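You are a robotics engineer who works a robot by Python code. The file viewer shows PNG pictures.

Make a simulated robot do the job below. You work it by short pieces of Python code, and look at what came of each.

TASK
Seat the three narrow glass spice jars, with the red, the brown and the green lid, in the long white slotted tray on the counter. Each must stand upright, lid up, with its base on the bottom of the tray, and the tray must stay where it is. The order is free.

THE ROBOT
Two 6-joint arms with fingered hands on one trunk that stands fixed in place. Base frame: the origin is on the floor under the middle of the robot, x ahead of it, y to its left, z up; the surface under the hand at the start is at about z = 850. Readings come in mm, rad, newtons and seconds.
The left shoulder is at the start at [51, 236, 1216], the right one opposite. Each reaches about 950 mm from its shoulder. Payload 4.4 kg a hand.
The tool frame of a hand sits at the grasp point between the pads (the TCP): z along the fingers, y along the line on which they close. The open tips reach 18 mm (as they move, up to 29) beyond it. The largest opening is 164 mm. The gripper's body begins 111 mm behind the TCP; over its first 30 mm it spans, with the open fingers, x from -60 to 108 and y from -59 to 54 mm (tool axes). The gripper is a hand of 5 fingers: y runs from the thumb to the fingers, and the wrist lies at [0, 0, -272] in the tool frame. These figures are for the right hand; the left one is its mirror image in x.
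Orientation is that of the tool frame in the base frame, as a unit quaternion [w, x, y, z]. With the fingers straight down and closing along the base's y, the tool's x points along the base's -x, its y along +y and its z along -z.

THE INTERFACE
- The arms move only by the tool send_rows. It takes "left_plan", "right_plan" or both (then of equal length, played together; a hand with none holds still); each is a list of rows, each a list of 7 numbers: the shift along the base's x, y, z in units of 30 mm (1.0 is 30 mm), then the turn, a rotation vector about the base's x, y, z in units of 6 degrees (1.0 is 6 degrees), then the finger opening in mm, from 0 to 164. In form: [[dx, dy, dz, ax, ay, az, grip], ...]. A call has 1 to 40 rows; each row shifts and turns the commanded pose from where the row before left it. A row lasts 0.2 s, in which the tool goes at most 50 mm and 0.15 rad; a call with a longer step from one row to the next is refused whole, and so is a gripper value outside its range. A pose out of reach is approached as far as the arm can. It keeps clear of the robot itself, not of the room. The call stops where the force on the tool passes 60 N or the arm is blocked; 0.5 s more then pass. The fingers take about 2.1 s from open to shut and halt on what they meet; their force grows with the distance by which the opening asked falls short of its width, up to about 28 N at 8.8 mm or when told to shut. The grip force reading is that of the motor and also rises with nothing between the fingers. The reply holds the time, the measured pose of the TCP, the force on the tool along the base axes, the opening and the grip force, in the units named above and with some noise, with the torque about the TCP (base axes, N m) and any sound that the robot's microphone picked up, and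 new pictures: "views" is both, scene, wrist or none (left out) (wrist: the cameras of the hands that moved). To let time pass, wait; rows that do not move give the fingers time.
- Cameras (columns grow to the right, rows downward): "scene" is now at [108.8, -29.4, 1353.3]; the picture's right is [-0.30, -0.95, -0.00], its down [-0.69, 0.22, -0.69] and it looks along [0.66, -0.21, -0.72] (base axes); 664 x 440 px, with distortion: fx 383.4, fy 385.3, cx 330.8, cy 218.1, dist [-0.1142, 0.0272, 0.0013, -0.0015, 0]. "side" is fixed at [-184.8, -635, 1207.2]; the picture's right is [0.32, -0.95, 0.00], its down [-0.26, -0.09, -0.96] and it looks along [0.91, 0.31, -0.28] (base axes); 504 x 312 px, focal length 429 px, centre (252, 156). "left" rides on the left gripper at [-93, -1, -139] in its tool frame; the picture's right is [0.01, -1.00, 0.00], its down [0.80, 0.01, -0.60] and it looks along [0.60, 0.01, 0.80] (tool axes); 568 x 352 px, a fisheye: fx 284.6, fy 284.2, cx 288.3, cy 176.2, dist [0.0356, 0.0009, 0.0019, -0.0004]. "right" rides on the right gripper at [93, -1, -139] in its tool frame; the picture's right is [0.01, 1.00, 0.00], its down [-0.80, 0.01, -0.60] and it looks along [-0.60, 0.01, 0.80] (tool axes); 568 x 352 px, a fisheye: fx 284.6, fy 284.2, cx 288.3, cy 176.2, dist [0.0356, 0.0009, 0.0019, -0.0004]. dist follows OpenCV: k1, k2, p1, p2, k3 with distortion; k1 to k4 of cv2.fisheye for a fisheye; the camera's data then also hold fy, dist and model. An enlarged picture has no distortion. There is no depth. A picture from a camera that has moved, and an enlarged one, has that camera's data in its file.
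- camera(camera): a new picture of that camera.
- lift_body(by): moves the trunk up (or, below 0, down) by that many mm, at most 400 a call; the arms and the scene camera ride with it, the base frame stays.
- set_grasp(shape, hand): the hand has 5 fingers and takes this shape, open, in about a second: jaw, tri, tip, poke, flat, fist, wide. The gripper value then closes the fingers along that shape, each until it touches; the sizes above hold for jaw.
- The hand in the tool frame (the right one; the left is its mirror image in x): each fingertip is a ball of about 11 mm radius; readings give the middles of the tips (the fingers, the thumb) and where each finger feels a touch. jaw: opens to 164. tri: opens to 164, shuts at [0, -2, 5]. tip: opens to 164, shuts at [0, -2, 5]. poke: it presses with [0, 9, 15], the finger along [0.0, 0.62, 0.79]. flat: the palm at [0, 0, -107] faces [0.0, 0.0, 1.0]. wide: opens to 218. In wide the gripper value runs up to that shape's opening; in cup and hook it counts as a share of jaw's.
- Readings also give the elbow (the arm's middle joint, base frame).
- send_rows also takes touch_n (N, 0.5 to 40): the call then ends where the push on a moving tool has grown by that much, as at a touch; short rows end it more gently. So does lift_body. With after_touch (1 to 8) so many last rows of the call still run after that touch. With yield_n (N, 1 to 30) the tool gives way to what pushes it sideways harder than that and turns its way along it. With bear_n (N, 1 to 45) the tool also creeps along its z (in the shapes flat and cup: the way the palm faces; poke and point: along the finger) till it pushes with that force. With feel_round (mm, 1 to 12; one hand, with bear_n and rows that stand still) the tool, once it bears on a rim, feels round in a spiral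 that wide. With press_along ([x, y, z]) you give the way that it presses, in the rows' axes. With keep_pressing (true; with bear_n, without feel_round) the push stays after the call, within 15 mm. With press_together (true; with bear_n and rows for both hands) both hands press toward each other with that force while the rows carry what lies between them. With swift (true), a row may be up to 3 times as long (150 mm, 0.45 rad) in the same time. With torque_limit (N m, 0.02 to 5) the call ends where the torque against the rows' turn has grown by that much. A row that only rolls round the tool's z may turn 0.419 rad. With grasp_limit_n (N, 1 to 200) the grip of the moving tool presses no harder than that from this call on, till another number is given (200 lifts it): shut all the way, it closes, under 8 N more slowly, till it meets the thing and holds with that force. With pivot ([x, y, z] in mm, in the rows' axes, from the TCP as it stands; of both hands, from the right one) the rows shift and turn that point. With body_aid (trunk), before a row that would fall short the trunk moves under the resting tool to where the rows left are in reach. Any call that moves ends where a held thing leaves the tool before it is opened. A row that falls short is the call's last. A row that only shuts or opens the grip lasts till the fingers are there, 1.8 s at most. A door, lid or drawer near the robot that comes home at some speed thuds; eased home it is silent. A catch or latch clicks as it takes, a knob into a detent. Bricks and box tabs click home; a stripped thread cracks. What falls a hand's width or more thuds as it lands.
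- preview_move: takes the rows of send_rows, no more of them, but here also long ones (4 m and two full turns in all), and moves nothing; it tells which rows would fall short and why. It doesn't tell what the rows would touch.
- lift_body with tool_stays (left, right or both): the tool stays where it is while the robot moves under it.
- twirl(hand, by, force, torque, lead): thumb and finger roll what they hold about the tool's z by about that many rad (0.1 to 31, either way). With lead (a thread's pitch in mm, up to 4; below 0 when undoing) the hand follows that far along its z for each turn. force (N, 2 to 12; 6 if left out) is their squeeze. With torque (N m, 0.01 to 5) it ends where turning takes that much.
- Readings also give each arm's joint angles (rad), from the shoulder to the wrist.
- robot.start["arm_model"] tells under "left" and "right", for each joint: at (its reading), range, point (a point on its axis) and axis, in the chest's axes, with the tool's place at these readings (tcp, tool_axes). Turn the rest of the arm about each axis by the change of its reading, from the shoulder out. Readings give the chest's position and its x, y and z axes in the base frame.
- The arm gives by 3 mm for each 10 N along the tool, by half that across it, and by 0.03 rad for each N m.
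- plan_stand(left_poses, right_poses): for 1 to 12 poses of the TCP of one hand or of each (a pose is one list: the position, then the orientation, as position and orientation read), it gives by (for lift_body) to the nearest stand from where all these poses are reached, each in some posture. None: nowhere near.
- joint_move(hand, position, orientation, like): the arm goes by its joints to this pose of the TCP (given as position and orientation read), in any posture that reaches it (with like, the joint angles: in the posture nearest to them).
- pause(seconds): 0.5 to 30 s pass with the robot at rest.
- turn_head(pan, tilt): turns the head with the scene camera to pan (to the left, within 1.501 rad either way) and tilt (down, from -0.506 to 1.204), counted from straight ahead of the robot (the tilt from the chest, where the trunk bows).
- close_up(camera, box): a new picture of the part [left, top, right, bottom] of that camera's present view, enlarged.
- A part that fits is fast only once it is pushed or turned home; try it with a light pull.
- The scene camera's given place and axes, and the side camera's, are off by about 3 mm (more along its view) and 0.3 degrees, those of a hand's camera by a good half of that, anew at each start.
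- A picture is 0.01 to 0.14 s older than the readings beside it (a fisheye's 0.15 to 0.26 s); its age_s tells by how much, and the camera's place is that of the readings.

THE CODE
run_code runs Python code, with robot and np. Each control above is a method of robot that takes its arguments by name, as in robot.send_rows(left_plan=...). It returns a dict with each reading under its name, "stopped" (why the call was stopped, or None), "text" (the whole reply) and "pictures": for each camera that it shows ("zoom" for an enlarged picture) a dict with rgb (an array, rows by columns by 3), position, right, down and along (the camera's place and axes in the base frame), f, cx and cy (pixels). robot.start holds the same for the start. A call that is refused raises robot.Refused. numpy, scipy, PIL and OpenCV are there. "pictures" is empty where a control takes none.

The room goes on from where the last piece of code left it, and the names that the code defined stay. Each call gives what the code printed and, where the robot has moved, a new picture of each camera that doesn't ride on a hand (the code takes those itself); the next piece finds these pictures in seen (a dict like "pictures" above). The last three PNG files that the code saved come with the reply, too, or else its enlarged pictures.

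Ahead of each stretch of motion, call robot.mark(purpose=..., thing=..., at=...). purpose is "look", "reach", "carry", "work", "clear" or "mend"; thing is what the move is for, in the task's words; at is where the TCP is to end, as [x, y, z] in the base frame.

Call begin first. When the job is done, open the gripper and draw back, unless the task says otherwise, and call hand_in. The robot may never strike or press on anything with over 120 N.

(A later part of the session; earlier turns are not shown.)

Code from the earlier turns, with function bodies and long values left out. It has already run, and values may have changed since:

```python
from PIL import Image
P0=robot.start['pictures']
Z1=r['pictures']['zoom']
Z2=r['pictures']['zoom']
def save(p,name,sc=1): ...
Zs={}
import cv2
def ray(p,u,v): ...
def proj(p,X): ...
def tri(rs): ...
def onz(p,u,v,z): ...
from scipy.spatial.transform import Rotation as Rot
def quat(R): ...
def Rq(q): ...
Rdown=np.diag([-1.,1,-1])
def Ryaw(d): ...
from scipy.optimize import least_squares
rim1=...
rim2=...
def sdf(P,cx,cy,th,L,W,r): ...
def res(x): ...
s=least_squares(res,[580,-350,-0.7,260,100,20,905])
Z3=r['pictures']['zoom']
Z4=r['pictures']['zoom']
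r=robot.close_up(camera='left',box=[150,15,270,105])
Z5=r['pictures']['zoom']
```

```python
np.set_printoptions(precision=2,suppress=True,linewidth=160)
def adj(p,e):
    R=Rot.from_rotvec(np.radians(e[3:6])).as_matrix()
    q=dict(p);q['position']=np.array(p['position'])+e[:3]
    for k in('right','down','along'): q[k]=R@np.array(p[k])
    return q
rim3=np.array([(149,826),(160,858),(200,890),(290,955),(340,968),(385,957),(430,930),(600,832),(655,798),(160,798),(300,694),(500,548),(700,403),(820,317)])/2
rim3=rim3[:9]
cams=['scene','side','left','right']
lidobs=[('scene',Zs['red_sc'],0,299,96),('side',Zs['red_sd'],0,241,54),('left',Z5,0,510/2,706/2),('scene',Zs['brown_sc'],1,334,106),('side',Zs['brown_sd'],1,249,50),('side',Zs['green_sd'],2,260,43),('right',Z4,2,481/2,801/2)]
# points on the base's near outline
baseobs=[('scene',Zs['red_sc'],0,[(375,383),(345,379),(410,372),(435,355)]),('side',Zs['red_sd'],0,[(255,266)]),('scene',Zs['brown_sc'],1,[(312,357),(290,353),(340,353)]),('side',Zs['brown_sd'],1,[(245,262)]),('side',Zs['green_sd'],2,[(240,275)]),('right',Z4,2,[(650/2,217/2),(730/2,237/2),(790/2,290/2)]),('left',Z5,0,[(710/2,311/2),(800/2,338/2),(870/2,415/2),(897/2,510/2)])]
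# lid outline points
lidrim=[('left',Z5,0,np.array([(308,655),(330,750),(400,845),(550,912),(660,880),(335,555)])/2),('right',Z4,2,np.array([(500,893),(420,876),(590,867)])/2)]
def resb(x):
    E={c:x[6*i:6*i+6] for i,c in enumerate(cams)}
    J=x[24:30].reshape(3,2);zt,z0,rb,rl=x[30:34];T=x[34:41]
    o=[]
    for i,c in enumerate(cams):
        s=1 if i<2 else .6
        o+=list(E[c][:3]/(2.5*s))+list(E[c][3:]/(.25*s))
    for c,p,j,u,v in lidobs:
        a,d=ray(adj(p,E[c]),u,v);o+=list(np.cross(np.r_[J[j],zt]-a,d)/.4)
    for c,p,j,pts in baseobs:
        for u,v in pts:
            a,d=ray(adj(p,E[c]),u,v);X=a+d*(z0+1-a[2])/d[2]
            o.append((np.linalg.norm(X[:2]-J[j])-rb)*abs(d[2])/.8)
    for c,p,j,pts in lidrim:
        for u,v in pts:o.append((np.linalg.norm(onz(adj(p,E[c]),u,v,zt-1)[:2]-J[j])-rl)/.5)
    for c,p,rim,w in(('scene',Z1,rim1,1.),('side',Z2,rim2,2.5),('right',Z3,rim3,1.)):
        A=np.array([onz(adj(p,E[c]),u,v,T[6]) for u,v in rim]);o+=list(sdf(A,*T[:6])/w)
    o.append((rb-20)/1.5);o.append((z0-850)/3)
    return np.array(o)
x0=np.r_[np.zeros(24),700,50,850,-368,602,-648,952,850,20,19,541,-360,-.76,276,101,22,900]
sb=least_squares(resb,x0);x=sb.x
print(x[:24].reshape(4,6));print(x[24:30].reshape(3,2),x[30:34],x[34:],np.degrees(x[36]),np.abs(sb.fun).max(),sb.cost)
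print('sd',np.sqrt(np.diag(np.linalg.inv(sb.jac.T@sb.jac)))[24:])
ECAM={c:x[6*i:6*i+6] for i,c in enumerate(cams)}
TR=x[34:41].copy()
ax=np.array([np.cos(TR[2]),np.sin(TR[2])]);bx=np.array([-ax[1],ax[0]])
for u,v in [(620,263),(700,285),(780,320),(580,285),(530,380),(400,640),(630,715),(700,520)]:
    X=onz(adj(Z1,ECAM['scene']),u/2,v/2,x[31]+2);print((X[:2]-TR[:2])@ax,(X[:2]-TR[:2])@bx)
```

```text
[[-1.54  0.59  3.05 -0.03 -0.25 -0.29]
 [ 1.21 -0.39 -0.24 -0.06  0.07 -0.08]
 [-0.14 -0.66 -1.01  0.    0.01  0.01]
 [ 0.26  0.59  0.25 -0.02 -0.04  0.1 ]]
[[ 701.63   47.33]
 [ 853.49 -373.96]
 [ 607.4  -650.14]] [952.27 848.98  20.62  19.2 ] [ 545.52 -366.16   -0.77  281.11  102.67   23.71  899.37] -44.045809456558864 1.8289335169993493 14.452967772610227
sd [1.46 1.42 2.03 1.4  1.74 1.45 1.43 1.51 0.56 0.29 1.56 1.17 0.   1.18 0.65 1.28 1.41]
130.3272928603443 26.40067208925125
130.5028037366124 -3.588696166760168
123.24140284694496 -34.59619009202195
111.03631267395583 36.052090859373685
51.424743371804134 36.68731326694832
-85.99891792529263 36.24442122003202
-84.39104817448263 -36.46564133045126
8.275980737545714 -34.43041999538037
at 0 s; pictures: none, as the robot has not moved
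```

```python
AM=robot.start['arm_model'];S0=robot.start
CP=np.array(S0['chest position']);CA=np.array(S0['chest axes']).T
def fk(h,q,CP=CP,CA=CA):
    m=AM[h];R=np.eye(3);t=np.zeros(3);pts=[]
    for i in range(7):
        a=np.array(m['axis'][i]);p=np.array(m['point'][i]);pts.append(CP+CA@(R@p+t))
        if np.linalg.norm(a)<.5: continue
        Ri=Rot.from_rotvec(a/np.linalg.norm(a)*(q[i]-m['at'][i])).as_matrix()
        t=R@(p-Ri@p)+t;R=R@Ri
    return CP+CA@(R@np.array(m['tcp'])+t),CA@R@np.array(m['tool_axes']).T,np.array(pts)
for h in('left','right'):
    p,R,pts=fk(h,S0[h+'_joint angles']);print(p,R.ravel());print(pts)
def ik(h,p,R,q0):
    idx=[0,1,3,4,5,6];rg=np.array(AM[h]['range'])[idx]
    def f(x):
        q=np.zeros(7);q[idx]=x;a,b,_=fk(h,q)
        return np.r_[a-p,200*Rot.from_matrix(b@R.T).as_rotvec()]
    s=least_squares(f,np.clip(np.array(q0)[idx],rg[:,0]+1e-3,rg[:,1]-1e-3),bounds=(rg[:,0],rg[:,1]))
    q=np.zeros(7);q[idx]=s.x;return q,np.linalg.norm(s.fun)
def Rg(az,tilt,roll=0):
    return Rot.from_euler('z',az,degrees=True).as_matrix()@Rot.from_euler('y',-tilt,degrees=True).as_matrix()@Rdown@Rot.from_euler('z',roll,degrees=True).as_matrix()
JAR={'red':x[24:26].copy(),'brown':x[26:28].copy(),'green':x[28:30].copy()}
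SLOT={k:TR[:2]+a*ax for k,a in(('near',-78),('mid',0),('far',78))};print(SLOT)
def tcp(xy,R,h=941,off=12.5): return np.r_[xy,h]-R[:,2]*off
for h,nm,xy,azs,ts in[('right','green',JAR['green'],(-40,-20),(15,25)),('right','far',SLOT['far'],(-40,-20),(15,25)),('right','brown',JAR['brown'],(-10,),(25,30,35,40)),('right','mid',SLOT['mid'],(-40,-10),(30,35)),('left','red',JAR['red'],(-15,-35),(15,25)),('left','near',SLOT['near'],(-45,),(15,25))]:
  for az in azs:
    for t in ts:
        R=Rg(az,t);p=tcp(xy,R);q,e=ik(h,p,R,S0[h+'_joint angles'])
        q2,e2=ik(h,p+[0,0,80],R,q)
        print(h,nm,az,t,q,round(e,1),'elbow',fk(h,q)[2][3].round(),'| up',q2,round(e2,1))
for t in(15,20,25,28,30,33,35):
    R=Rg(-10,t);print(t,robot.plan_stand(right_poses=[list(tcp(JAR['brown'],R))+quat(R)])['text'])
```

```text
[ 657.51  -19.72 1034.41] [-1.   -0.    0.01 -0.    1.   -0.   -0.01 -0.   -1.  ]
[[  29.    170.2  1197.39]
 [  50.88  236.23 1216.05]
 [ 150.13  203.56 1197.87]
 [ 384.14  118.13 1184.86]
 [ 482.01   75.09 1205.87]
 [ 655.96  -19.22 1306.4 ]
 [ 656.29  -19.28 1251.44]]
[ 410.07 -499.22 1067.85] [-1. -0.  0. -0.  1. -0. -0. -0. -1.]
[[  28.96 -170.6  1197.37]
 [  38.96 -241.81 1199.37]
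 [  55.92 -346.5  1197.2 ]
 [ 123.29 -586.62 1204.83]
 [ 222.13 -577.99 1249.49]
 [ 408.82 -498.72 1339.83]
 [ 409.02 -498.8  1284.78]]
{'near': array([ 489.46, -311.93]), 'mid': array([ 545.52, -366.16]), 'far': array([ 601.59, -420.38])}
right green -40 15 [ 0.81  1.    0.    1.03 -2.44  1.74  2.  ] 0.0 elbow [ 257. -508. 1106.] | up [ 0.95  1.04  0.    0.99 -2.47  1.86  1.96] 0.0
right green -40 25 [ 0.62  1.05  0.    1.3  -2.41  1.63  2.15] 0.0 elbow [ 212. -529. 1082.] | up [ 0.75  1.11  0.    1.28 -2.39  1.76  2.12] 0.0
right green -20 15 [ 0.78  1.04  0.    1.   -2.32  1.7   1.64] 0.0 elbow [ 247. -518. 1111.] | up [ 0.93  1.09  0.    0.96 -2.34  1.83  1.61] 0.0
right green -20 25 [ 0.56  1.13  0.    1.27 -2.19  1.51  1.79] 0.0 elbow [ 189. -547. 1096.] | up [ 0.7   1.2   0.    1.25 -2.16  1.65  1.78] 0.0
right far -40 15 [ 0.7   0.73  0.    1.64 -2.51  2.01  2.44] 19.0 elbow [ 266. -449. 1020.] | up [ 0.76  0.88  0.    1.69 -2.29  2.01  2.52] 38.6
right far -40 25 [ 0.63  0.66  0.    1.79 -2.73  2.01  2.43] 10.1 elbow [ 256. -433.  992.] | up [ 0.71  0.84  0.    1.83 -2.47  2.01  2.52] 30.5
right far -20 15 [ 0.7   0.75  0.    1.63 -2.44  2.01  2.13] 4.1 elbow [ 266. -455. 1027.] | up [ 0.77  0.89  0.    1.66 -2.24  2.01  2.2 ] 23.2
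right far -20 25 [ 0.59  0.76  0.    1.81 -2.52  1.92  2.18] 0.0 elbow [ 238. -464. 1006.] | up [ 0.73  0.86  0.    1.81 -2.38  2.01  2.23] 5.0
right brown -10 25 [ 1.44  0.46  0.    0.18 -2.84  1.17  1.61] 7.4 elbow [ 401. -296. 1205.] | up [ 1.55  0.5   0.    0.18 -2.85  1.27  1.61] 8.7
right brown -10 30 [ 1.27  0.46  0.    0.52 -2.84  1.27  1.68] 0.0 elbow [ 390. -315. 1145.] | up [ 1.39  0.5   0.    0.49 -2.84  1.37  1.66] 0.0
right brown -10 35 [ 1.13  0.46  0.    0.77 -2.85  1.29  1.73] 0.0 elbow [ 374. -329. 1099.] | up [ 1.24  0.5   0.    0.77 -2.83  1.4   1.72] 0.0
right brown -10 40 [ 1.03  0.46  0.    0.93 -2.86  1.26  1.77] 0.2 elbow [ 359. -338. 1067.] | up [ 1.14  0.5   0.    0.94 -2.84  1.38  1.76] 0.0
right mid -40 30 [ 0.45  0.61  0.    2.14 -2.77  2.01  2.53] 33.1 elbow [ 203. -432.  949.] | up [ 0.57  0.91  0.    2.17 -2.35  2.01  2.74] 46.7
right mid -40 35 [ 0.43  0.57  0.    2.18 -2.86  2.01  2.48] 30.2 elbow [ 198. -421.  937.] | up [ 0.54  0.86  0.    2.23 -2.48  2.01  2.7 ] 46.3
right mid -10 30 [ 0.43  0.79  0.    2.14 -2.45  1.9   2.22] 0.0 elbow [ 189. -481.  984.] | up [ 0.61  0.92  0.    2.13 -2.25  2.    2.31] 0.0
right mid -10 35 [ 0.37  0.8   0.    2.21 -2.5   1.81  2.23] 0.0 elbow [ 169. -486.  977.] | up [ 0.54  0.95  0.    2.21 -2.29  1.91  2.34] 0.0
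left red -15 15 [ 1.14 -0.01  0.    1.13  0.15 -1.91  1.68] 0.0 elbow [ 363.  170. 1058.] | up [ 1.28  0.05  0.    1.1   0.23 -2.01  1.72] 1.1
left red -15 25 [ 0.99 -0.05  0.    1.39  0.07 -1.85  1.65] 0.0 elbow [ 335.  171. 1009.] | up [ 1.14  0.01  0.    1.38  0.15 -1.97  1.71] 0.0
left red -35 15 [ 1.14  0.04  0.    1.11  0.28 -1.89  1.35] 0.0 elbow [ 368.  186. 1063.] | up [ 1.29  0.09  0.    1.08  0.35 -1.99  1.39] 0.0
left red -35 25 [ 1.    0.05  0.    1.35  0.31 -1.83  1.36] 0.0 elbow [ 345.  202. 1016.] | up [ 1.14  0.1   0.    1.34  0.39 -1.94  1.42] 0.0
left near -45 15 [ 1.87 -0.4   0.    0.03  0.62 -1.49  1.52] 67.4 elbow [ 301.  -16. 1251.] | up [ 2.04 -0.4   0.    0.03  0.63 -1.58  1.6 ] 46.1
left near -45 25 [ 1.86 -0.4   0.    0.03  0.62 -1.43  1.48] 86.1 elbow [ 301.  -15. 1248.] | up [ 2.04 -0.4   0.    0.03  0.63 -1.52  1.59] 69.7
15 by: None
20 by: None
25 by: None
28 by: None
30 by: None
33 by: None
35 by: None
at 0 s; pictures: scene, side
```

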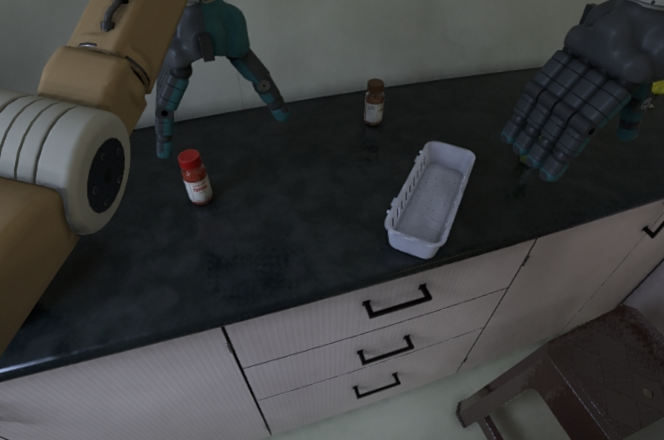

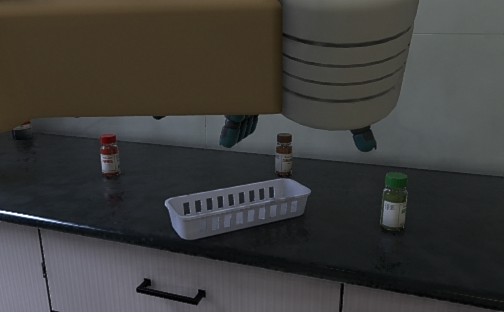

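```python
CPc=CP+np.array([8.3,-4.8,-5.6])
_fk=fk
def fk(h,q): return _fk(h,q,CPc,CA)
q0=[.8,.7,0,1.3,-2.4,1.6,2]
for nm,xy,azs,ts in[('green',JAR['green'],(-20,0),(22,)),('far',SLOT['far'],(-10,0,10),(18,22,25)),('brown',JAR['brown'],(0,10,20),(30,33,36)),('mid',SLOT['mid'],(0,10),(30,33)),('red',JAR['red'],(25,40,55),(20,25,30)),('near',SLOT['near'],(0,15,30),(20,25,30))]:
  for az in azs:
    for t in ts:
        R=Rg(az,t);p=tcp(xy,R);q,e=ik('right',p,R,q0)
        q2,e2=ik('right',p+[0,0,80],R,q)
        print(nm,az,t,q,round(e,1),'elbow',fk('right',q)[2][3].round(),'| up',q2,round(e2,1))
r=robot.close_up(camera='left',box=[0,110,140,300]); Z6=r['pictures']['zoom']
r=robot.close_up(camera='side',box=[0,90,110,170]); Z7=r['pictures']['zoom']
print(onz(P0['side'],22,138,849),onz(P0['left'],30,160,849),onz(P0['left'],5,180,849),onz(P0['left'],30,240,849))
```

```text
green -20 22 [ 0.6   1.13  0.    1.25 -2.19  1.59  1.78] 0.0 elbow [ 205. -549. 1095.] | up [ 0.74  1.19  0.    1.22 -2.17  1.72  1.76] 0.0
green 0 22 [ 0.61  1.16  0.    1.14 -2.03  1.55  1.36] 0.0 elbow [ 203. -554. 1106.] | up [ 0.76  1.22  0.    1.11 -2.03  1.69  1.36] 0.0
far -10 18 [ 0.65  0.8   0.    1.72 -2.37  1.97  2.02] 0.0 elbow [ 258. -475. 1021.] | up [ 0.76  0.92  0.    1.72 -2.2   2.01  2.08] 11.8
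far -10 22 [ 0.6   0.82  0.    1.79 -2.37  1.91  2.05] 0.0 elbow [ 242. -485. 1016.] | up [ 0.75  0.91  0.    1.77 -2.24  2.01  2.09] 2.7
far -10 25 [ 0.56  0.84  0.    1.84 -2.37  1.86  2.07] 0.0 elbow [ 230. -491. 1012.] | up [ 0.72  0.92  0.    1.82 -2.26  1.98  2.11] 0.0
far 0 18 [ 0.64  0.84  0.    1.7  -2.28  1.92  1.86] 0.0 elbow [ 250. -486. 1028.] | up [ 0.77  0.93  0.    1.69 -2.16  2.01  1.9 ] 5.0
far 0 22 [ 0.58  0.88  0.    1.77 -2.26  1.84  1.89] 0.0 elbow [ 232. -498. 1025.] | up [ 0.74  0.95  0.    1.75 -2.16  1.96  1.93] 0.0
far 0 25 [ 0.54  0.9   0.    1.82 -2.25  1.78  1.92] 0.0 elbow [ 218. -507. 1024.] | up [ 0.69  0.98  0.    1.8  -2.14  1.89  1.96] 0.0
far 10 18 [ 0.64  0.87  0.    1.67 -2.2   1.89  1.68] 0.0 elbow [ 246. -495. 1034.] | up [ 0.79  0.94  0.    1.64 -2.11  2.01  1.72] 0.0
far 10 22 [ 0.57  0.92  0.    1.73 -2.16  1.79  1.72] 0.0 elbow [ 226. -509. 1033.] | up [ 0.73  0.99  0.    1.71 -2.06  1.91  1.76] 0.0
far 10 25 [ 0.53  0.95  0.    1.78 -2.13  1.71  1.74] 0.0 elbow [ 210. -519. 1034.] | up [ 0.68  1.03  0.    1.76 -2.03  1.83  1.79] 0.0
brown 0 30 [ 1.22  0.5   0.    0.62 -2.72  1.32  1.49] 0.0 elbow [ 391. -337. 1127.] | up [ 1.34  0.54  0.    0.59 -2.72  1.43  1.49] 0.0
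brown 0 33 [ 1.14  0.5   0.    0.75 -2.71  1.32  1.52] 0.0 elbow [ 381. -347. 1102.] | up [ 1.26  0.54  0.    0.74 -2.7   1.44  1.53] 0.0
brown 0 36 [ 1.08  0.51  0.    0.86 -2.7   1.31  1.55] 0.0 elbow [ 372. -354. 1081.] | up [ 1.19  0.55  0.    0.86 -2.69  1.43  1.56] 0.0
brown 10 30 [ 1.26  0.53  0.    0.51 -2.6   1.29  1.25] 0.0 elbow [ 393. -343. 1145.] | up [ 1.39  0.57  0.    0.47 -2.61  1.39  1.26] 0.0
brown 10 33 [ 1.17  0.54  0.    0.66 -2.57  1.3   1.29] 0.0 elbow [ 383. -355. 1116.] | up [ 1.29  0.58  0.    0.65 -2.58  1.41  1.31] 0.0
brown 10 36 [ 1.1   0.55  0.    0.78 -2.55  1.28  1.32] 0.0 elbow [ 372. -365. 1094.] | up [ 1.21  0.59  0.    0.78 -2.55  1.4   1.34] 0.0
brown 20 30 [ 1.41  0.56  0.    0.18 -2.5   1.19  0.94] 1.7 elbow [ 401. -335. 1198.] | up [ 1.52  0.59  0.    0.18 -2.53  1.29  0.97] 2.8
brown 20 33 [ 1.25  0.57  0.    0.47 -2.46  1.26  1.02] 0.0 elbow [ 390. -356. 1147.] | up [ 1.37  0.6   0.    0.44 -2.48  1.36  1.04] 0.0
brown 20 36 [ 1.16  0.58  0.    0.61 -2.42  1.26  1.06] 0.0 elbow [ 379. -368. 1119.] | up [ 1.28  0.62  0.    0.61 -2.43  1.38  1.09] 0.0
mid 0 30 [ 0.39  0.92  0.    2.15 -2.26  1.77  2.13] 0.0 elbow [ 177. -518. 1006.] | up [ 0.56  1.06  0.    2.14 -2.07  1.85  2.22] 0.0
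mid 0 33 [ 0.34  0.95  0.    2.19 -2.28  1.69  2.15] 0.0 elbow [ 162. -526. 1007.] | up [ 0.51  1.1   0.    2.18 -2.07  1.76  2.25] 0.0
mid 10 30 [ 0.35  1.02  0.    2.11 -2.11  1.63  1.98] 0.0 elbow [ 160. -541. 1030.] | up [ 0.51  1.16  0.    2.1  -1.93  1.69  2.05] 0.0
mid 10 33 [ 0.3   1.06  0.    2.15 -2.11  1.53  2.  ] 0.0 elbow [ 143. -550. 1037.] | up [ 0.45  1.22  0.    2.14 -1.92  1.58  2.08] 0.0
red 25 20 [ 1.21 -0.08  0.    1.02 -2.86  1.79  1.6 ] 25.4 elbow [ 372. -144. 1071.] | up [ 1.34 -0.06  0.    1.04 -2.86  1.9   1.66] 13.6
red 25 25 [ 1.12 -0.08  0.    1.16 -2.86  1.77  1.59] 29.8 elbow [ 361. -152. 1043.] | up [ 1.26 -0.06  0.    1.18 -2.86  1.89  1.65] 18.4
red 25 30 [ 1.04 -0.09  0.    1.29 -2.86  1.73  1.56] 33.5 elbow [ 348. -158. 1018.] | up [ 1.18 -0.07  0.    1.3  -2.86  1.86  1.64] 22.8
red 40 20 [ 1.19 -0.08  0.    1.06 -2.86  1.79  1.36] 8.1 elbow [ 368. -145. 1063.] | up [ 1.32 -0.05  0.    1.06 -2.84  1.9   1.41] 0.0
red 40 25 [ 1.1  -0.09  0.    1.19 -2.86  1.77  1.35] 8.4 elbow [ 357. -152. 1037.] | up [ 1.24 -0.06  0.    1.2  -2.84  1.88  1.41] 0.0
red 40 30 [ 1.02 -0.09  0.    1.31 -2.86  1.73  1.33] 8.1 elbow [ 344. -157. 1013.] | up [ 1.16 -0.07  0.    1.32 -2.84  1.85  1.41] 0.0
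red 55 20 [ 1.2  -0.06  0.    1.01 -2.79  1.79  1.11] 0.0 elbow [ 373. -151. 1070.] | up [ 1.35 -0.01  0.    0.98 -2.71  1.88  1.16] 0.0
red 55 25 [ 1.13 -0.05  0.    1.13 -2.76  1.77  1.1 ] 0.0 elbow [ 364. -161. 1046.] | up [ 1.27 -0.    0.    1.11 -2.68  1.86  1.17] 0.0
red 55 30 [ 1.05 -0.04  0.    1.23 -2.73  1.73  1.1 ] 0.0 elbow [ 355. -171. 1024.] | up [ 1.19  0.01  0.    1.22 -2.65  1.83  1.18] 0.0
near 0 20 [ 0.44  0.83  0.    2.26 -2.16  2.01  2.25] 12.4 elbow [ 198. -495.  990.] | up [ 0.61  1.02  0.    2.24 -1.89  2.01  2.4 ] 16.8
near 0 25 [ 0.41  0.8   0.    2.32 -2.26  2.01  2.25] 4.4 elbow [ 192. -488.  978.] | up [ 0.6   1.    0.    2.31 -1.97  2.01  2.41] 8.3
near 0 30 [ 0.37  0.78  0.    2.39 -2.34  1.97  2.24] 0.0 elbow [ 178. -487.  967.] | up [ 0.57  0.98  0.    2.37 -2.05  2.01  2.42] 0.7
near 15 20 [ 0.46  0.84  0.    2.21 -2.09  2.    2.01] 0.0 elbow [ 203. -497.  996.] | up [ 0.63  1.01  0.    2.19 -1.85  2.01  2.14] 4.3
near 15 25 [ 0.38  0.93  0.    2.28 -2.08  1.84  2.04] 0.0 elbow [ 175. -520. 1007.] | up [ 0.58  1.08  0.    2.25 -1.85  1.89  2.16] 0.0
near 15 30 [ 0.3   1.02  0.    2.33 -2.09  1.67  2.07] 0.0 elbow [ 145. -542. 1022.] | up [ 0.48  1.21  0.    2.32 -1.84  1.68  2.19] 0.0
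near 30 20 [ 0.44  0.93  0.    2.16 -1.95  1.89  1.75] 0.0 elbow [ 191. -518. 1016.] | up [ 0.63  1.05  0.    2.13 -1.76  1.95  1.86] 0.0
near 30 25 [ 0.35  1.04  0.    2.2  -1.91  1.69  1.77] 0.0 elbow [ 159. -544. 1035.] | up [ 0.53  1.18  0.    2.18 -1.7   1.73  1.86] 0.0
near 30 30 [ 0.25  1.16  0.    2.25 -1.88  1.47  1.78] 0.0 elbow [ 125. -567. 1062.] | up [ 0.41  1.36  0.    2.23 -1.65  1.47  1.86] 0.0
[938.8  594.56 849.  ] [559.8  436.61 849.  ] [515.24 559.09 849.  ] [326.61 624.44 849.  ]
at 0 s; pictures: 036_zoom.png, 037_zoom.png
```

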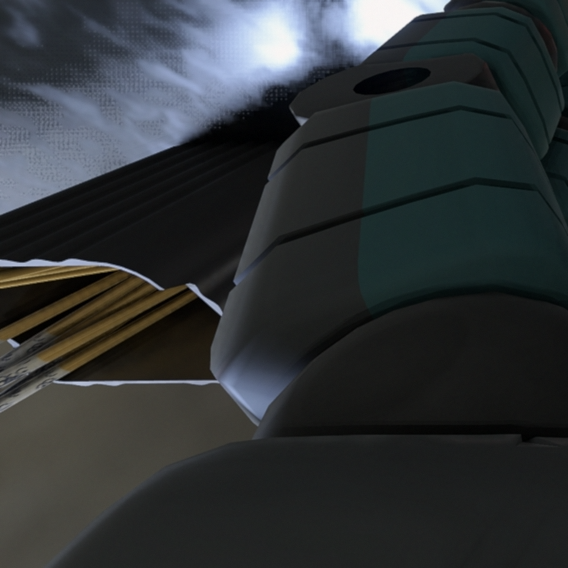

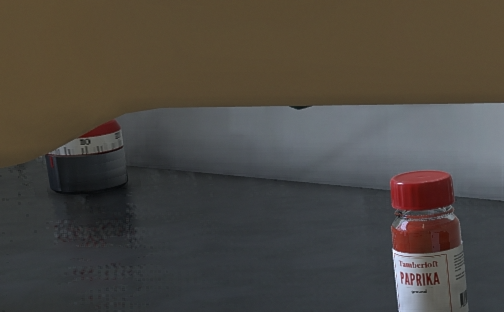

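```python
from scipy.spatial.transform import Slerp
from scipy.interpolate import CubicSpline
ST=dict(robot.start)
def upd(r):
    for k,v in r.items():
        if k not in('pictures','text'): ST[k]=v
    return r
def pose(h='right'): return np.array(ST[h+'_position'],float),Rq(ST[h+'_orientation'])
def torows(ps,Rs,gs,p0,R0):
    rows=[]
    for p,R,g in zip(ps,Rs,gs):
        rows.append([float(v) for v in np.r_[(p-p0)/30,np.degrees(Rot.from_matrix(R@R0.T).as_rotvec())/6,g]]);p0,R0=p,R
    return rows
SLOT={k:TR[:2]+a*ax for k,a in(('near',-84),('mid',0),('far',84))}
G={'green':Rg(-15,25),'far':Rg(0,25),'brown':Rg(3,32),'mid':Rg(8,32),'red':Rg(55,25),'near':Rg(18,25)}
XY={**JAR,**SLOT}
ps=[];Rs=[];nms=[]
for k in('green','far','brown','mid'):
    p=tcp(XY[k],G[k])
    for d in(85,0,85): ps.append(p+[0,0,d]);Rs.append(G[k]);nms.append((k,d))
p0,R0=pose()
print(nms)
print(robot.preview_move(right_plan=torows(ps,Rs,[80]*len(ps),p0,R0))['text'])
ps=[];Rs=[];nms=[]
for k in('mid','red','near'):
    p=tcp(XY[k],G[k])
    for d in(85,0,85): ps.append(p+[0,0,d]);Rs.append(G[k]);nms.append((k,d))
pl,Rl=pose('left')
LP=np.array([600,270,1170.]);LR=Rg(0,55)
print(ik('left',LP,LR,S0['left_joint angles']))
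print(robot.preview_move(right_plan=torows(ps,Rs,[80]*len(ps),p0,R0),left_plan=torows([LP]*len(ps),[LR]*len(ps),[164]*len(ps),pl,Rl))['text'])
```

```text
[('green', 85), ('green', 0), ('green', 85), ('far', 85), ('far', 0), ('far', 85), ('brown', 85), ('brown', 0), ('brown', 85), ('mid', 85), ('mid', 0), ('mid', 85)]
every row is in reach
right fingertips at the last pose, as now bent (base frame): [[489.0, -278.0, 1010.0], [514.0, -275.0, 1025.0], [537.0, -272.0, 1040.0], [561.0, -268.0, 1055.0], [550.0, -461.0, 1035.0]]
(array([ 0.84,  0.74,  0.  ,  2.25,  0.65, -1.95,  2.19]), np.float64(4.275305093694266e-11))
left hand would fall short: row 1, 2, 3, 4, 5, 6, 7, 8, 9 (row 1: joint 5 at its end (1 is at the shoulder); short by 330.0 mm and 0.942 rad; another posture of the arm reaches the last pose; with body_aid the robot looks for a place from which the rows are in reach)
right hand would fall short: row 4, 5, 6, 7, 8, 9 (row 4: joint 5 at its end (1 is at the shoulder); short by 317.0 mm and 0.593 rad; another posture of the arm reaches the last pose; with body_aid the robot looks for a place from which the rows are in reach)
left fingertips at the last pose, as now bent (base frame): [[627.0, 366.0, 1202.0], [610.0, 366.0, 1179.0], [594.0, 366.0, 1156.0], [577.0, 366.0, 1132.0], [599.0, 176.0, 1169.0]]
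right fingertips at the last pose, as now bent (base frame): [[413.0, -231.0, 1014.0], [438.0, -223.0, 1027.0], [462.0, -215.0, 1039.0], [487.0, -207.0, 1051.0], [507.0, -399.0, 1035.0]]
at 0 s; pictures: scene, side
```

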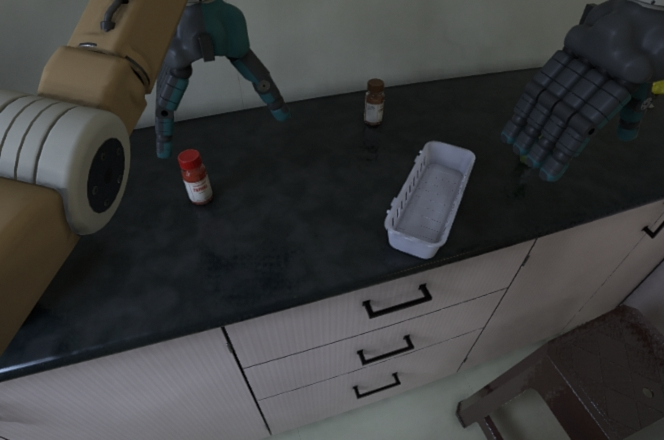

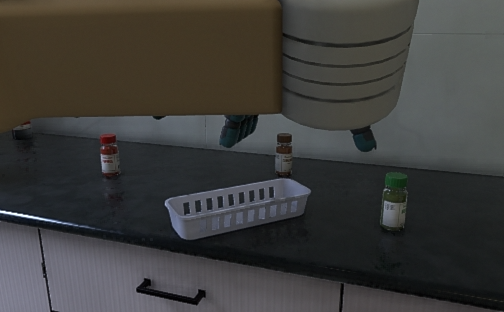

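```python
def path(wps,p0=None,R0=None,g0=None,h='right',vmax=42,wmax=.12,nmin=3,n=None):
    """smooth path through waypoints [(p,R,g)], eased at both ends; returns lists"""
    if p0 is None: p0,R0=pose(h)
    if g0 is None: g0=GC[h]
    P=np.array([p0]+[w[0] for w in wps]);RR=Rot.from_matrix([R0]+[w[1] for w in wps]);Gs=[g0]+[w[2] for w in wps]
    d=np.maximum(np.linalg.norm(np.diff(P,axis=0),axis=1)/vmax,(RR[1:]*RR[:-1].inv()).magnitude()/wmax)
    d=np.maximum(d,1e-3);s=np.r_[0,np.cumsum(d)]
    from scipy.interpolate import PchipInterpolator
    cs=PchipInterpolator(s,P) if len(P)>2 else (lambda t:P[0]+np.outer(t/s[-1],P[1]-P[0]))
    sl=Slerp(s,RR)
    N=n or max(nmin,int(np.ceil(s[-1]))+2)
    while True:
        k=np.arange(N)+.5;w=np.minimum(1,np.minimum(k,N-k)/2.2);t=np.clip(np.cumsum(w)/w.sum()*s[-1],0,s[-1])
        ps=cs(t);Rs=sl(t).as_matrix()
        if n or np.linalg.norm(np.diff(np.vstack([p0,ps]),axis=0),axis=1).max()<=min(48,vmax*1.15):break
        N+=1
    return list(ps),list(Rs),list(np.interp(t,s,Gs))
GC={'right':164,'left':164}
def chk(h,ps,Rs,q):
    for p,R in zip(ps,Rs):
        q,e=ik(h,p,R,q);print(p.round(),q,round(e,1),fk(h,q)[2][3].round())
    return q
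up=np.array([0,0,1.])
pm=tcp(XY['mid'],G['mid'])+70*up;pr=tcp(XY['red'],G['red'])+65*up;pn=tcp(XY['near'],G['near'])+70*up
ps,Rs,gs=path([(np.array([660,-170,1010.]),Rg(42,30),80),(pr,G['red'],80)],pm,G['mid'],80)
chk('right',ps,Rs,q0);print()
for t in(25,28,30):
  print(t)
  ps,Rs,gs=path([(np.array([620,-150,1000.]),Rg(55,t),80),(pn,Rg(25,t),80)],pr-25*up,Rg(55,t),80)
  chk('right',ps,Rs,q0);print()
for LP,LR in[(np.array([700,280,1130.]),Rg(0,35))]:
  ps,Rs,gs=path([(LP,LR,164)],h='left')
  chk('left',ps,Rs,S0['left_joint angles'])
```

```text
[ 546. -360. 1021.] [ 0.49  1.11  0.    2.12 -2.    1.68  2.06] 0.0 [ 185. -551. 1073.]
[ 565. -337. 1018.] [ 0.56  0.97  0.    2.07 -2.07  1.77  1.96] 0.0 [ 218. -520. 1044.]
[ 591. -303. 1015.] [ 0.65  0.8   0.    1.99 -2.16  1.86  1.81] 0.0 [ 258. -474. 1020.]
[ 615. -268. 1013.] [ 0.73  0.66  0.    1.9  -2.24  1.9   1.67] 0.0 [ 288. -432. 1008.]
[ 635. -232. 1011.] [ 0.79  0.55  0.    1.8  -2.31  1.93  1.54] 0.0 [ 312. -393. 1005.]
[ 651. -196. 1010.] [ 0.86  0.45  0.    1.71 -2.36  1.94  1.42] 0.0 [ 331. -358. 1008.]
[ 663. -158. 1010.] [ 0.91  0.36  0.    1.63 -2.41  1.95  1.33] 0.0 [ 346. -323. 1013.]
[ 674. -119. 1010.] [ 0.97  0.27  0.    1.55 -2.49  1.95  1.28] 0.0 [ 359. -286. 1020.]
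[ 684.  -79. 1011.] [ 1.03  0.19  0.    1.45 -2.57  1.94  1.24] 0.0 [ 368. -251. 1032.]
[ 691.  -38. 1013.] [ 1.1   0.11  0.    1.35 -2.63  1.92  1.2 ] 0.0 [ 375. -219. 1047.]
[ 697.    4. 1015.] [ 1.17  0.04  0.    1.24 -2.67  1.89  1.18] 0.0 [ 380. -189. 1065.]
[ 698.   33. 1017.] [ 1.22  0.    0.    1.15 -2.69  1.86  1.16] 0.0 [ 382. -170. 1079.]
[ 699.   43. 1017.] [ 1.24 -0.01  0.    1.12 -2.7   1.85  1.16] 0.0 [ 382. -164. 1085.]

25
[696.  34. 992.] [ 1.18 -0.02  0.    1.16 -2.72  1.84  1.14] 0.0 [ 375. -168. 1064.]
[689.   8. 993.] [ 1.13  0.02  0.    1.24 -2.69  1.89  1.13] 0.0 [ 373. -186. 1052.]
[677. -30. 994.] [ 1.07  0.08  0.    1.36 -2.63  1.95  1.13] 0.0 [ 369. -212. 1037.]
[662. -67. 995.] [ 1.02  0.15  0.    1.46 -2.56  2.    1.14] 0.0 [ 364. -241. 1025.]
[ 646. -102.  997.] [ 0.95  0.24  0.    1.56 -2.45  2.01  1.16] 7.5 [ 354. -278. 1012.]
[ 628. -136.  999.] [ 0.89  0.34  0.    1.65 -2.33  2.01  1.18] 12.0 [ 341. -317. 1003.]
[ 609. -168. 1001.] [ 0.83  0.44  0.    1.75 -2.24  2.01  1.27] 12.9 [ 325. -354.  998.]
[ 587. -199. 1004.] [ 0.77  0.53  0.    1.86 -2.16  2.01  1.4 ] 11.5 [ 307. -391.  997.]
[ 563. -229. 1008.] [ 0.72  0.64  0.    1.96 -2.09  2.01  1.54] 7.6 [ 288. -426. 1003.]
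[ 536. -258. 1013.] [ 0.68  0.75  0.    2.06 -2.01  2.01  1.69] 1.3 [ 268. -461. 1015.]
[ 508. -286. 1018.] [ 0.61  0.92  0.    2.15 -1.9   1.92  1.84] 0.0 [ 234. -508. 1041.]
[ 487. -304. 1021.] [ 0.54  1.08  0.    2.21 -1.8   1.82  1.94] 0.0 [ 201. -543. 1072.]
[ 480. -309. 1022.] [ 0.52  1.14  0.    2.23 -1.77  1.77  1.97] 0.0 [ 188. -554. 1086.]

28
[696.  34. 992.] [ 1.14 -0.01  0.    1.22 -2.69  1.81  1.14] 0.0 [ 370. -174. 1051.]
[689.   8. 993.] [ 1.09  0.03  0.    1.3  -2.66  1.86  1.13] 0.0 [ 368. -192. 1040.]
[677. -30. 994.] [ 1.04  0.09  0.    1.4  -2.6   1.92  1.14] 0.0 [ 364. -220. 1026.]
[662. -67. 995.] [ 0.99  0.17  0.    1.5  -2.52  1.97  1.15] 0.0 [ 358. -249. 1015.]
[ 646. -102.  997.] [ 0.94  0.25  0.    1.59 -2.44  2.    1.17] 0.0 [ 351. -281. 1007.]
[ 628. -136.  999.] [ 0.88  0.34  0.    1.67 -2.33  2.01  1.2 ] 2.4 [ 340. -318. 1001.]
[ 609. -168. 1001.] [ 0.82  0.43  0.    1.77 -2.24  2.01  1.28] 3.1 [ 324. -354.  996.]
[ 587. -199. 1004.] [ 0.77  0.53  0.    1.88 -2.17  2.01  1.41] 1.8 [ 307. -389.  995.]
[ 563. -229. 1008.] [ 0.71  0.64  0.    1.99 -2.09  1.99  1.55] 0.0 [ 285. -427. 1000.]
[ 536. -258. 1013.] [ 0.64  0.79  0.    2.09 -1.99  1.93  1.7 ] 0.0 [ 255. -473. 1016.]
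[ 508. -286. 1018.] [ 0.56  0.98  0.    2.18 -1.87  1.82  1.85] 0.0 [ 215. -524. 1048.]
[ 487. -304. 1021.] [ 0.49  1.16  0.    2.25 -1.78  1.69  1.95] 0.0 [ 179. -558. 1087.]
[ 480. -309. 1022.] [ 0.45  1.23  0.    2.26 -1.75  1.63  1.98] 0.0 [ 164. -570. 1105.]

30
[696.  34. 992.] [ 1.11 -0.01  0.    1.26 -2.68  1.8   1.14] 0.0 [ 367. -178. 1043.]
[689.   8. 993.] [ 1.07  0.04  0.    1.33 -2.64  1.84  1.14] 0.0 [ 365. -196. 1033.]
[677. -30. 994.] [ 1.01  0.1   0.    1.43 -2.58  1.89  1.14] 0.0 [ 360. -224. 1020.]
[662. -67. 995.] [ 0.96  0.18  0.    1.53 -2.5   1.94  1.15] 0.0 [ 354. -255. 1009.]
[ 646. -102.  997.] [ 0.91  0.26  0.    1.61 -2.41  1.97  1.17] 0.0 [ 347. -288. 1002.]
[ 628. -136.  999.] [ 0.87  0.35  0.    1.69 -2.31  1.99  1.2 ] 0.0 [ 336. -323.  998.]
[ 609. -168. 1001.] [ 0.81  0.44  0.    1.79 -2.23  1.99  1.29] 0.0 [ 321. -358.  994.]
[ 587. -199. 1004.] [ 0.75  0.54  0.    1.9  -2.16  1.97  1.42] 0.0 [ 301. -395.  993.]
[ 563. -229. 1008.] [ 0.68  0.67  0.    2.01 -2.07  1.94  1.56] 0.0 [ 277. -437.  999.]
[ 536. -258. 1013.] [ 0.61  0.82  0.    2.11 -1.97  1.87  1.71] 0.0 [ 245. -483. 1017.]
[ 508. -286. 1018.] [ 0.52  1.03  0.    2.2  -1.86  1.74  1.86] 0.0 [ 202. -534. 1054.]
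[ 487. -304. 1021.] [ 0.44  1.22  0.    2.27 -1.77  1.59  1.95] 0.0 [ 163. -568. 1099.]
[ 480. -309. 1022.] [ 0.41  1.29  0.    2.28 -1.74  1.53  1.99] 0.0 [ 148. -579. 1120.]

[ 666.  -16. 1032.] [ 1.57 -0.03  0.    0.58  0.29 -2.01  2.05] 6.9 [ 394.  114. 1195.]
[ 669.   10. 1041.] [ 1.57  0.01  0.    0.59  0.28 -2.01  2.01] 18.7 [ 398.  126. 1198.]
[ 674.   49. 1054.] [ 1.55  0.07  0.    0.63  0.27 -2.01  1.96] 34.4 [ 404.  146. 1199.]
[ 678.   88. 1067.] [ 1.5   0.13  0.    0.74  0.28 -2.01  1.91] 47.5 [ 408.  173. 1186.]
[ 683.  127. 1080.] [ 1.19  0.23  0.    1.33  0.37 -2.01  1.93] 50.7 [ 393.  239. 1087.]
[ 687.  166. 1093.] [ 1.12  0.32  0.    1.49  0.44 -2.01  1.92] 42.9 [ 384.  279. 1072.]
[ 691.  205. 1105.] [ 1.09  0.41  0.    1.57  0.49 -2.01  1.91] 31.0 [ 377.  312. 1072.]
[ 696.  245. 1118.] [ 1.07  0.49  0.    1.61  0.52 -2.01  1.9 ] 16.3 [ 372.  340. 1078.]
[ 699.  271. 1127.] [ 1.07  0.54  0.    1.63  0.53 -2.01  1.89] 5.2 [ 368.  357. 1085.]
[ 700.  280. 1130.] [ 1.07  0.56  0.    1.63  0.53 -2.01  1.89] 1.3 [ 367.  362. 1087.]
at 0 s; pictures: none, as the robot has not moved
```

```python
def go(wps,h='right',views=None,hold=0,vmax=42,wmax=.12,n=None,**kw):
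    p0,R0=pose(h);ps,Rs,gs=path(wps,h=h,vmax=vmax,wmax=wmax,n=n)
    rows=torows(ps,Rs,gs,p0,R0)+[[0,0,0,0,0,0,float(gs[-1])]]*hold
    a={h+'_plan':rows,**kw}
    if views:a['views']=views
    r=upd(robot.send_rows(**a));GC[h]=gs[-1];rep(r,h);return r
def rep(r,h='right'):
    print('stopped:',r['stopped'],'t',r.get('time_s'))
    for k,v in r.items():
        if k.startswith(h) or 'sound' in k: print('  ',k,v)
def tips(h='right'):
    p,R=pose(h);return p+np.array(ST[h+'_fingertips'])@R.T
def zoom_at(cam,X,half=45,name=None,sc=1):
    p=robot.camera(camera=cam)['pictures'][cam];u,v=proj(p,X)[0];H,W=p['rgb'].shape[:2]
    hw=half*W/H if cam in('scene','side') else half
    u=np.clip(u,hw,W-hw);v=np.clip(v,half,H-half)
    z=robot.close_up(camera=cam,box=[int(u-hw),int(v-half),int(u+hw),int(v+half)])['pictures']['zoom']
    return z
from PIL import ImageDraw
def drawjar(z,xy,name,z0=849,sc=2,e=None,axis=None):
    p=adj(z,e) if e is not None else z
    im=Image.fromarray(z['rgb']).resize((z['rgb'].shape[1]*sc,z['rgb'].shape[0]*sc),Image.LANCZOS);d=ImageDraw.Draw(im)
    t=np.linspace(0,2*np.pi,48)
    for hh,rr in((103.3,18.5),(85,19.2),(2,21)):
        for u,v in proj(p,np.c_[xy[0]+rr*np.cos(t),xy[1]+rr*np.sin(t),np.full(48,z0+hh)])*sc: d.ellipse([u-1.5,v-1.5,u+1.5,v+1.5],fill=(255,255,0))
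    u,v=proj(p,[xy[0],xy[1],z0+103.3])[0]*sc;d.ellipse([u-2,v-2,u+2,v+2],fill=(0,255,255))
    im.save(name)
R=G['green'];pg=tcp(JAR['green'],R);pre=pg-60*R[:,2]
robot.mark(purpose='reach',thing='spice jar with the green lid',at=[float(v) for v in pg])
r=go([(pre,R,80)])
print(tips())
zg=zoom_at('right',np.r_[JAR['green'],915],70);drawjar(zg,JAR['green'],'a.png')
zs=zoom_at('side',np.r_[JAR['green'],940],60);drawjar(zs,JAR['green'],'b.png',e=ECAM['side'])
```

```text
stopped: None t 2.2
   right_position [574.7, -641.9, 1006.2]
   right_orientation [0.213, 0.127, 0.968, -0.027]
   right_contact_force [0.4, 0.3, -0.4]
   right_moment [-0.03, 0.02, -0.03]
   right_grip_width 82.7
   right_gripper_force 6.0
   right_shape jaw
   right_fingertips [[42.6, 51.3, 7.0], [13.9, 50.9, 6.7], [-13.5, 51.5, 6.4], [-42.8, 51.1, 6.9], [-0.3, -57.2, 3.9]]
   right_joint angles [0.49, 1.321, 0.0, 1.412, -1.963, 1.536, 1.799]
   right_elbow [149.3, -574.1, 1143.8]
   right joints allow a turn about the tool's z of [1.222, -4.712]
[[ 553.4  -583.08  982.07]
 [ 578.34 -590.17  994.38]
 [ 602.4  -595.99 1006.15]
 [ 628.19 -603.3  1017.99]
 [ 561.81 -697.66 1002.68]]
at 2 s; pictures: scene, side, a.png, b.png
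```

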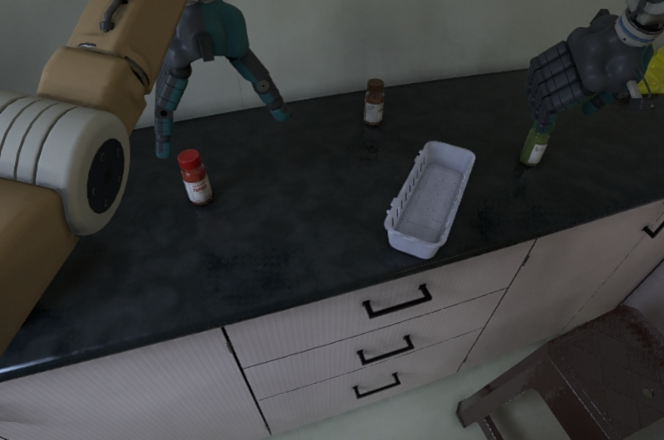

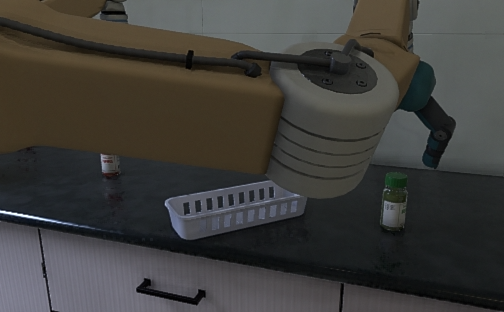

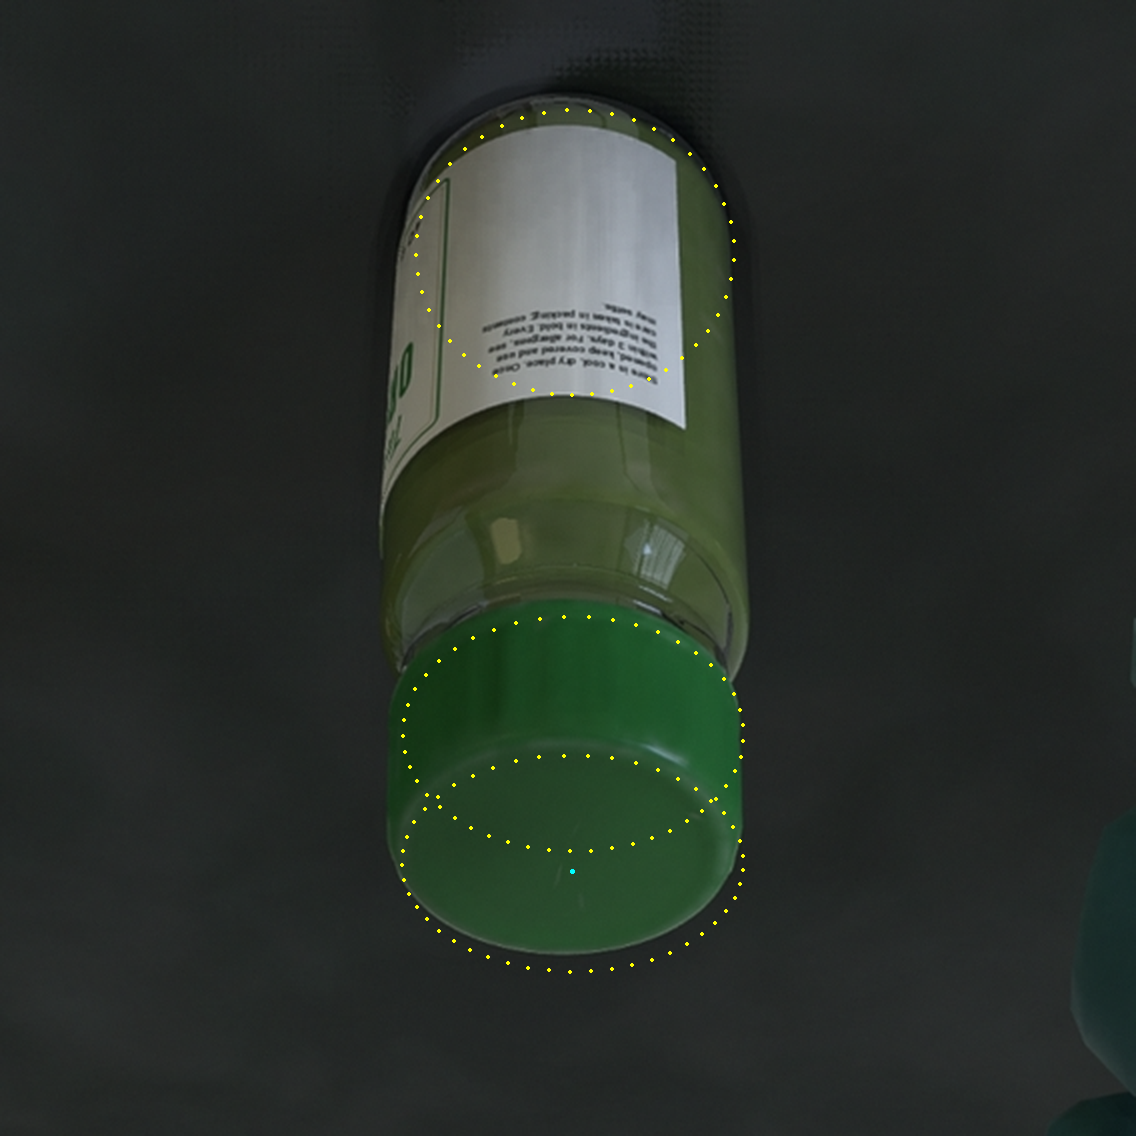

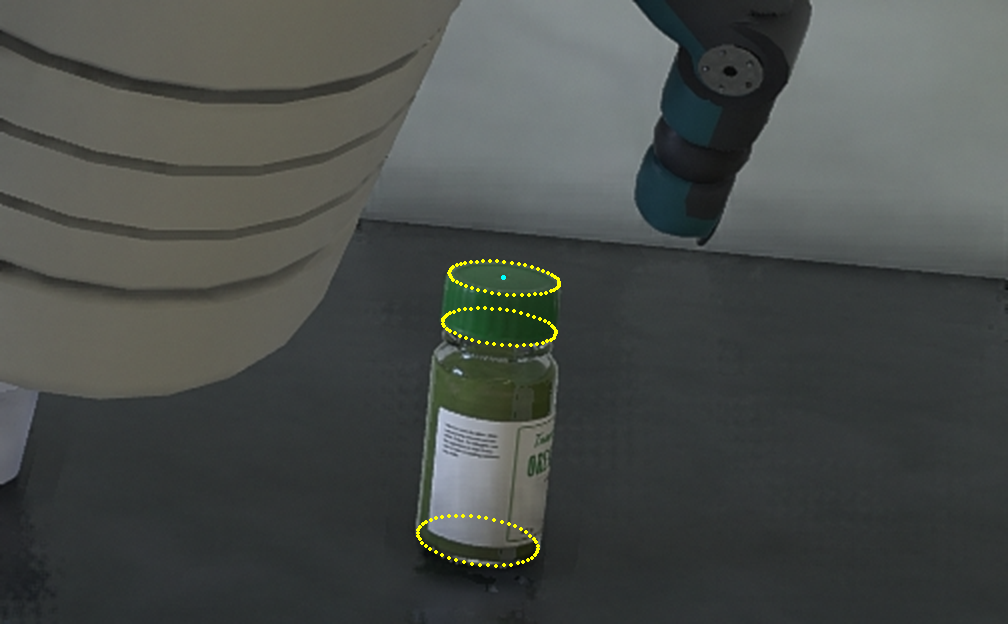

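```python
Xg=onz(zg,565/2,855/2,952.3);print(Xg,JAR['green'])
JAR['green']=0.75*Xg[:2]+0.25*JAR['green']
def tcp(xy,R,h=942,off=5.3): return np.r_[xy,h]-R[:,2]*off
R=G['green'];pg=tcp(JAR['green'],R)
robot.mark(purpose='reach',thing='spice jar with the green lid',at=[float(v) for v in pg])
r=go([(pg,R,66)],vmax=22)
print(pg,tips())
zg2=zoom_at('right',np.r_[JAR['green'],925],100);drawjar(zg2,JAR['green'],'a.png')
zs=zoom_at('side',np.r_[JAR['green'],930],50);save(zs,'b.png',2)
```

```text
[ 604.5  -650.26  952.3 ] [ 607.4  -650.14]
stopped: None t 4.6
   right_position [602.0, -648.4, 948.8]
   right_orientation [0.217, 0.128, 0.967, -0.028]
   right_contact_force [0.0, 0.9, -0.1]
   right_moment [0.01, -0.01, 0.03]
   right_grip_width 66.3
   right_gripper_force 0.1
   right_shape jaw
   right_fingertips [[43.0, 45.7, 7.4], [13.9, 45.0, 7.5], [-13.7, 44.2, 6.9], [-42.8, 45.2, 6.3], [0.4, -46.7, 3.5]]
   right_joint angles [0.518, 1.18, 0.0, 1.309, -2.103, 1.482, 1.726]
   right_elbow [173.4, -555.3, 1099.2]
   right joints allow a turn about the tool's z of [1.222, -4.712]
[ 603.06 -649.65  946.8 ] [[ 579.39 -594.95  923.81]
 [ 604.66 -602.5   936.14]
 [ 628.29 -609.7   948.47]
 [ 653.71 -615.53  961.45]
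 [ 590.96 -693.79  945.4 ]]
at 5 s; pictures: scene, side, a.png, b.png
```

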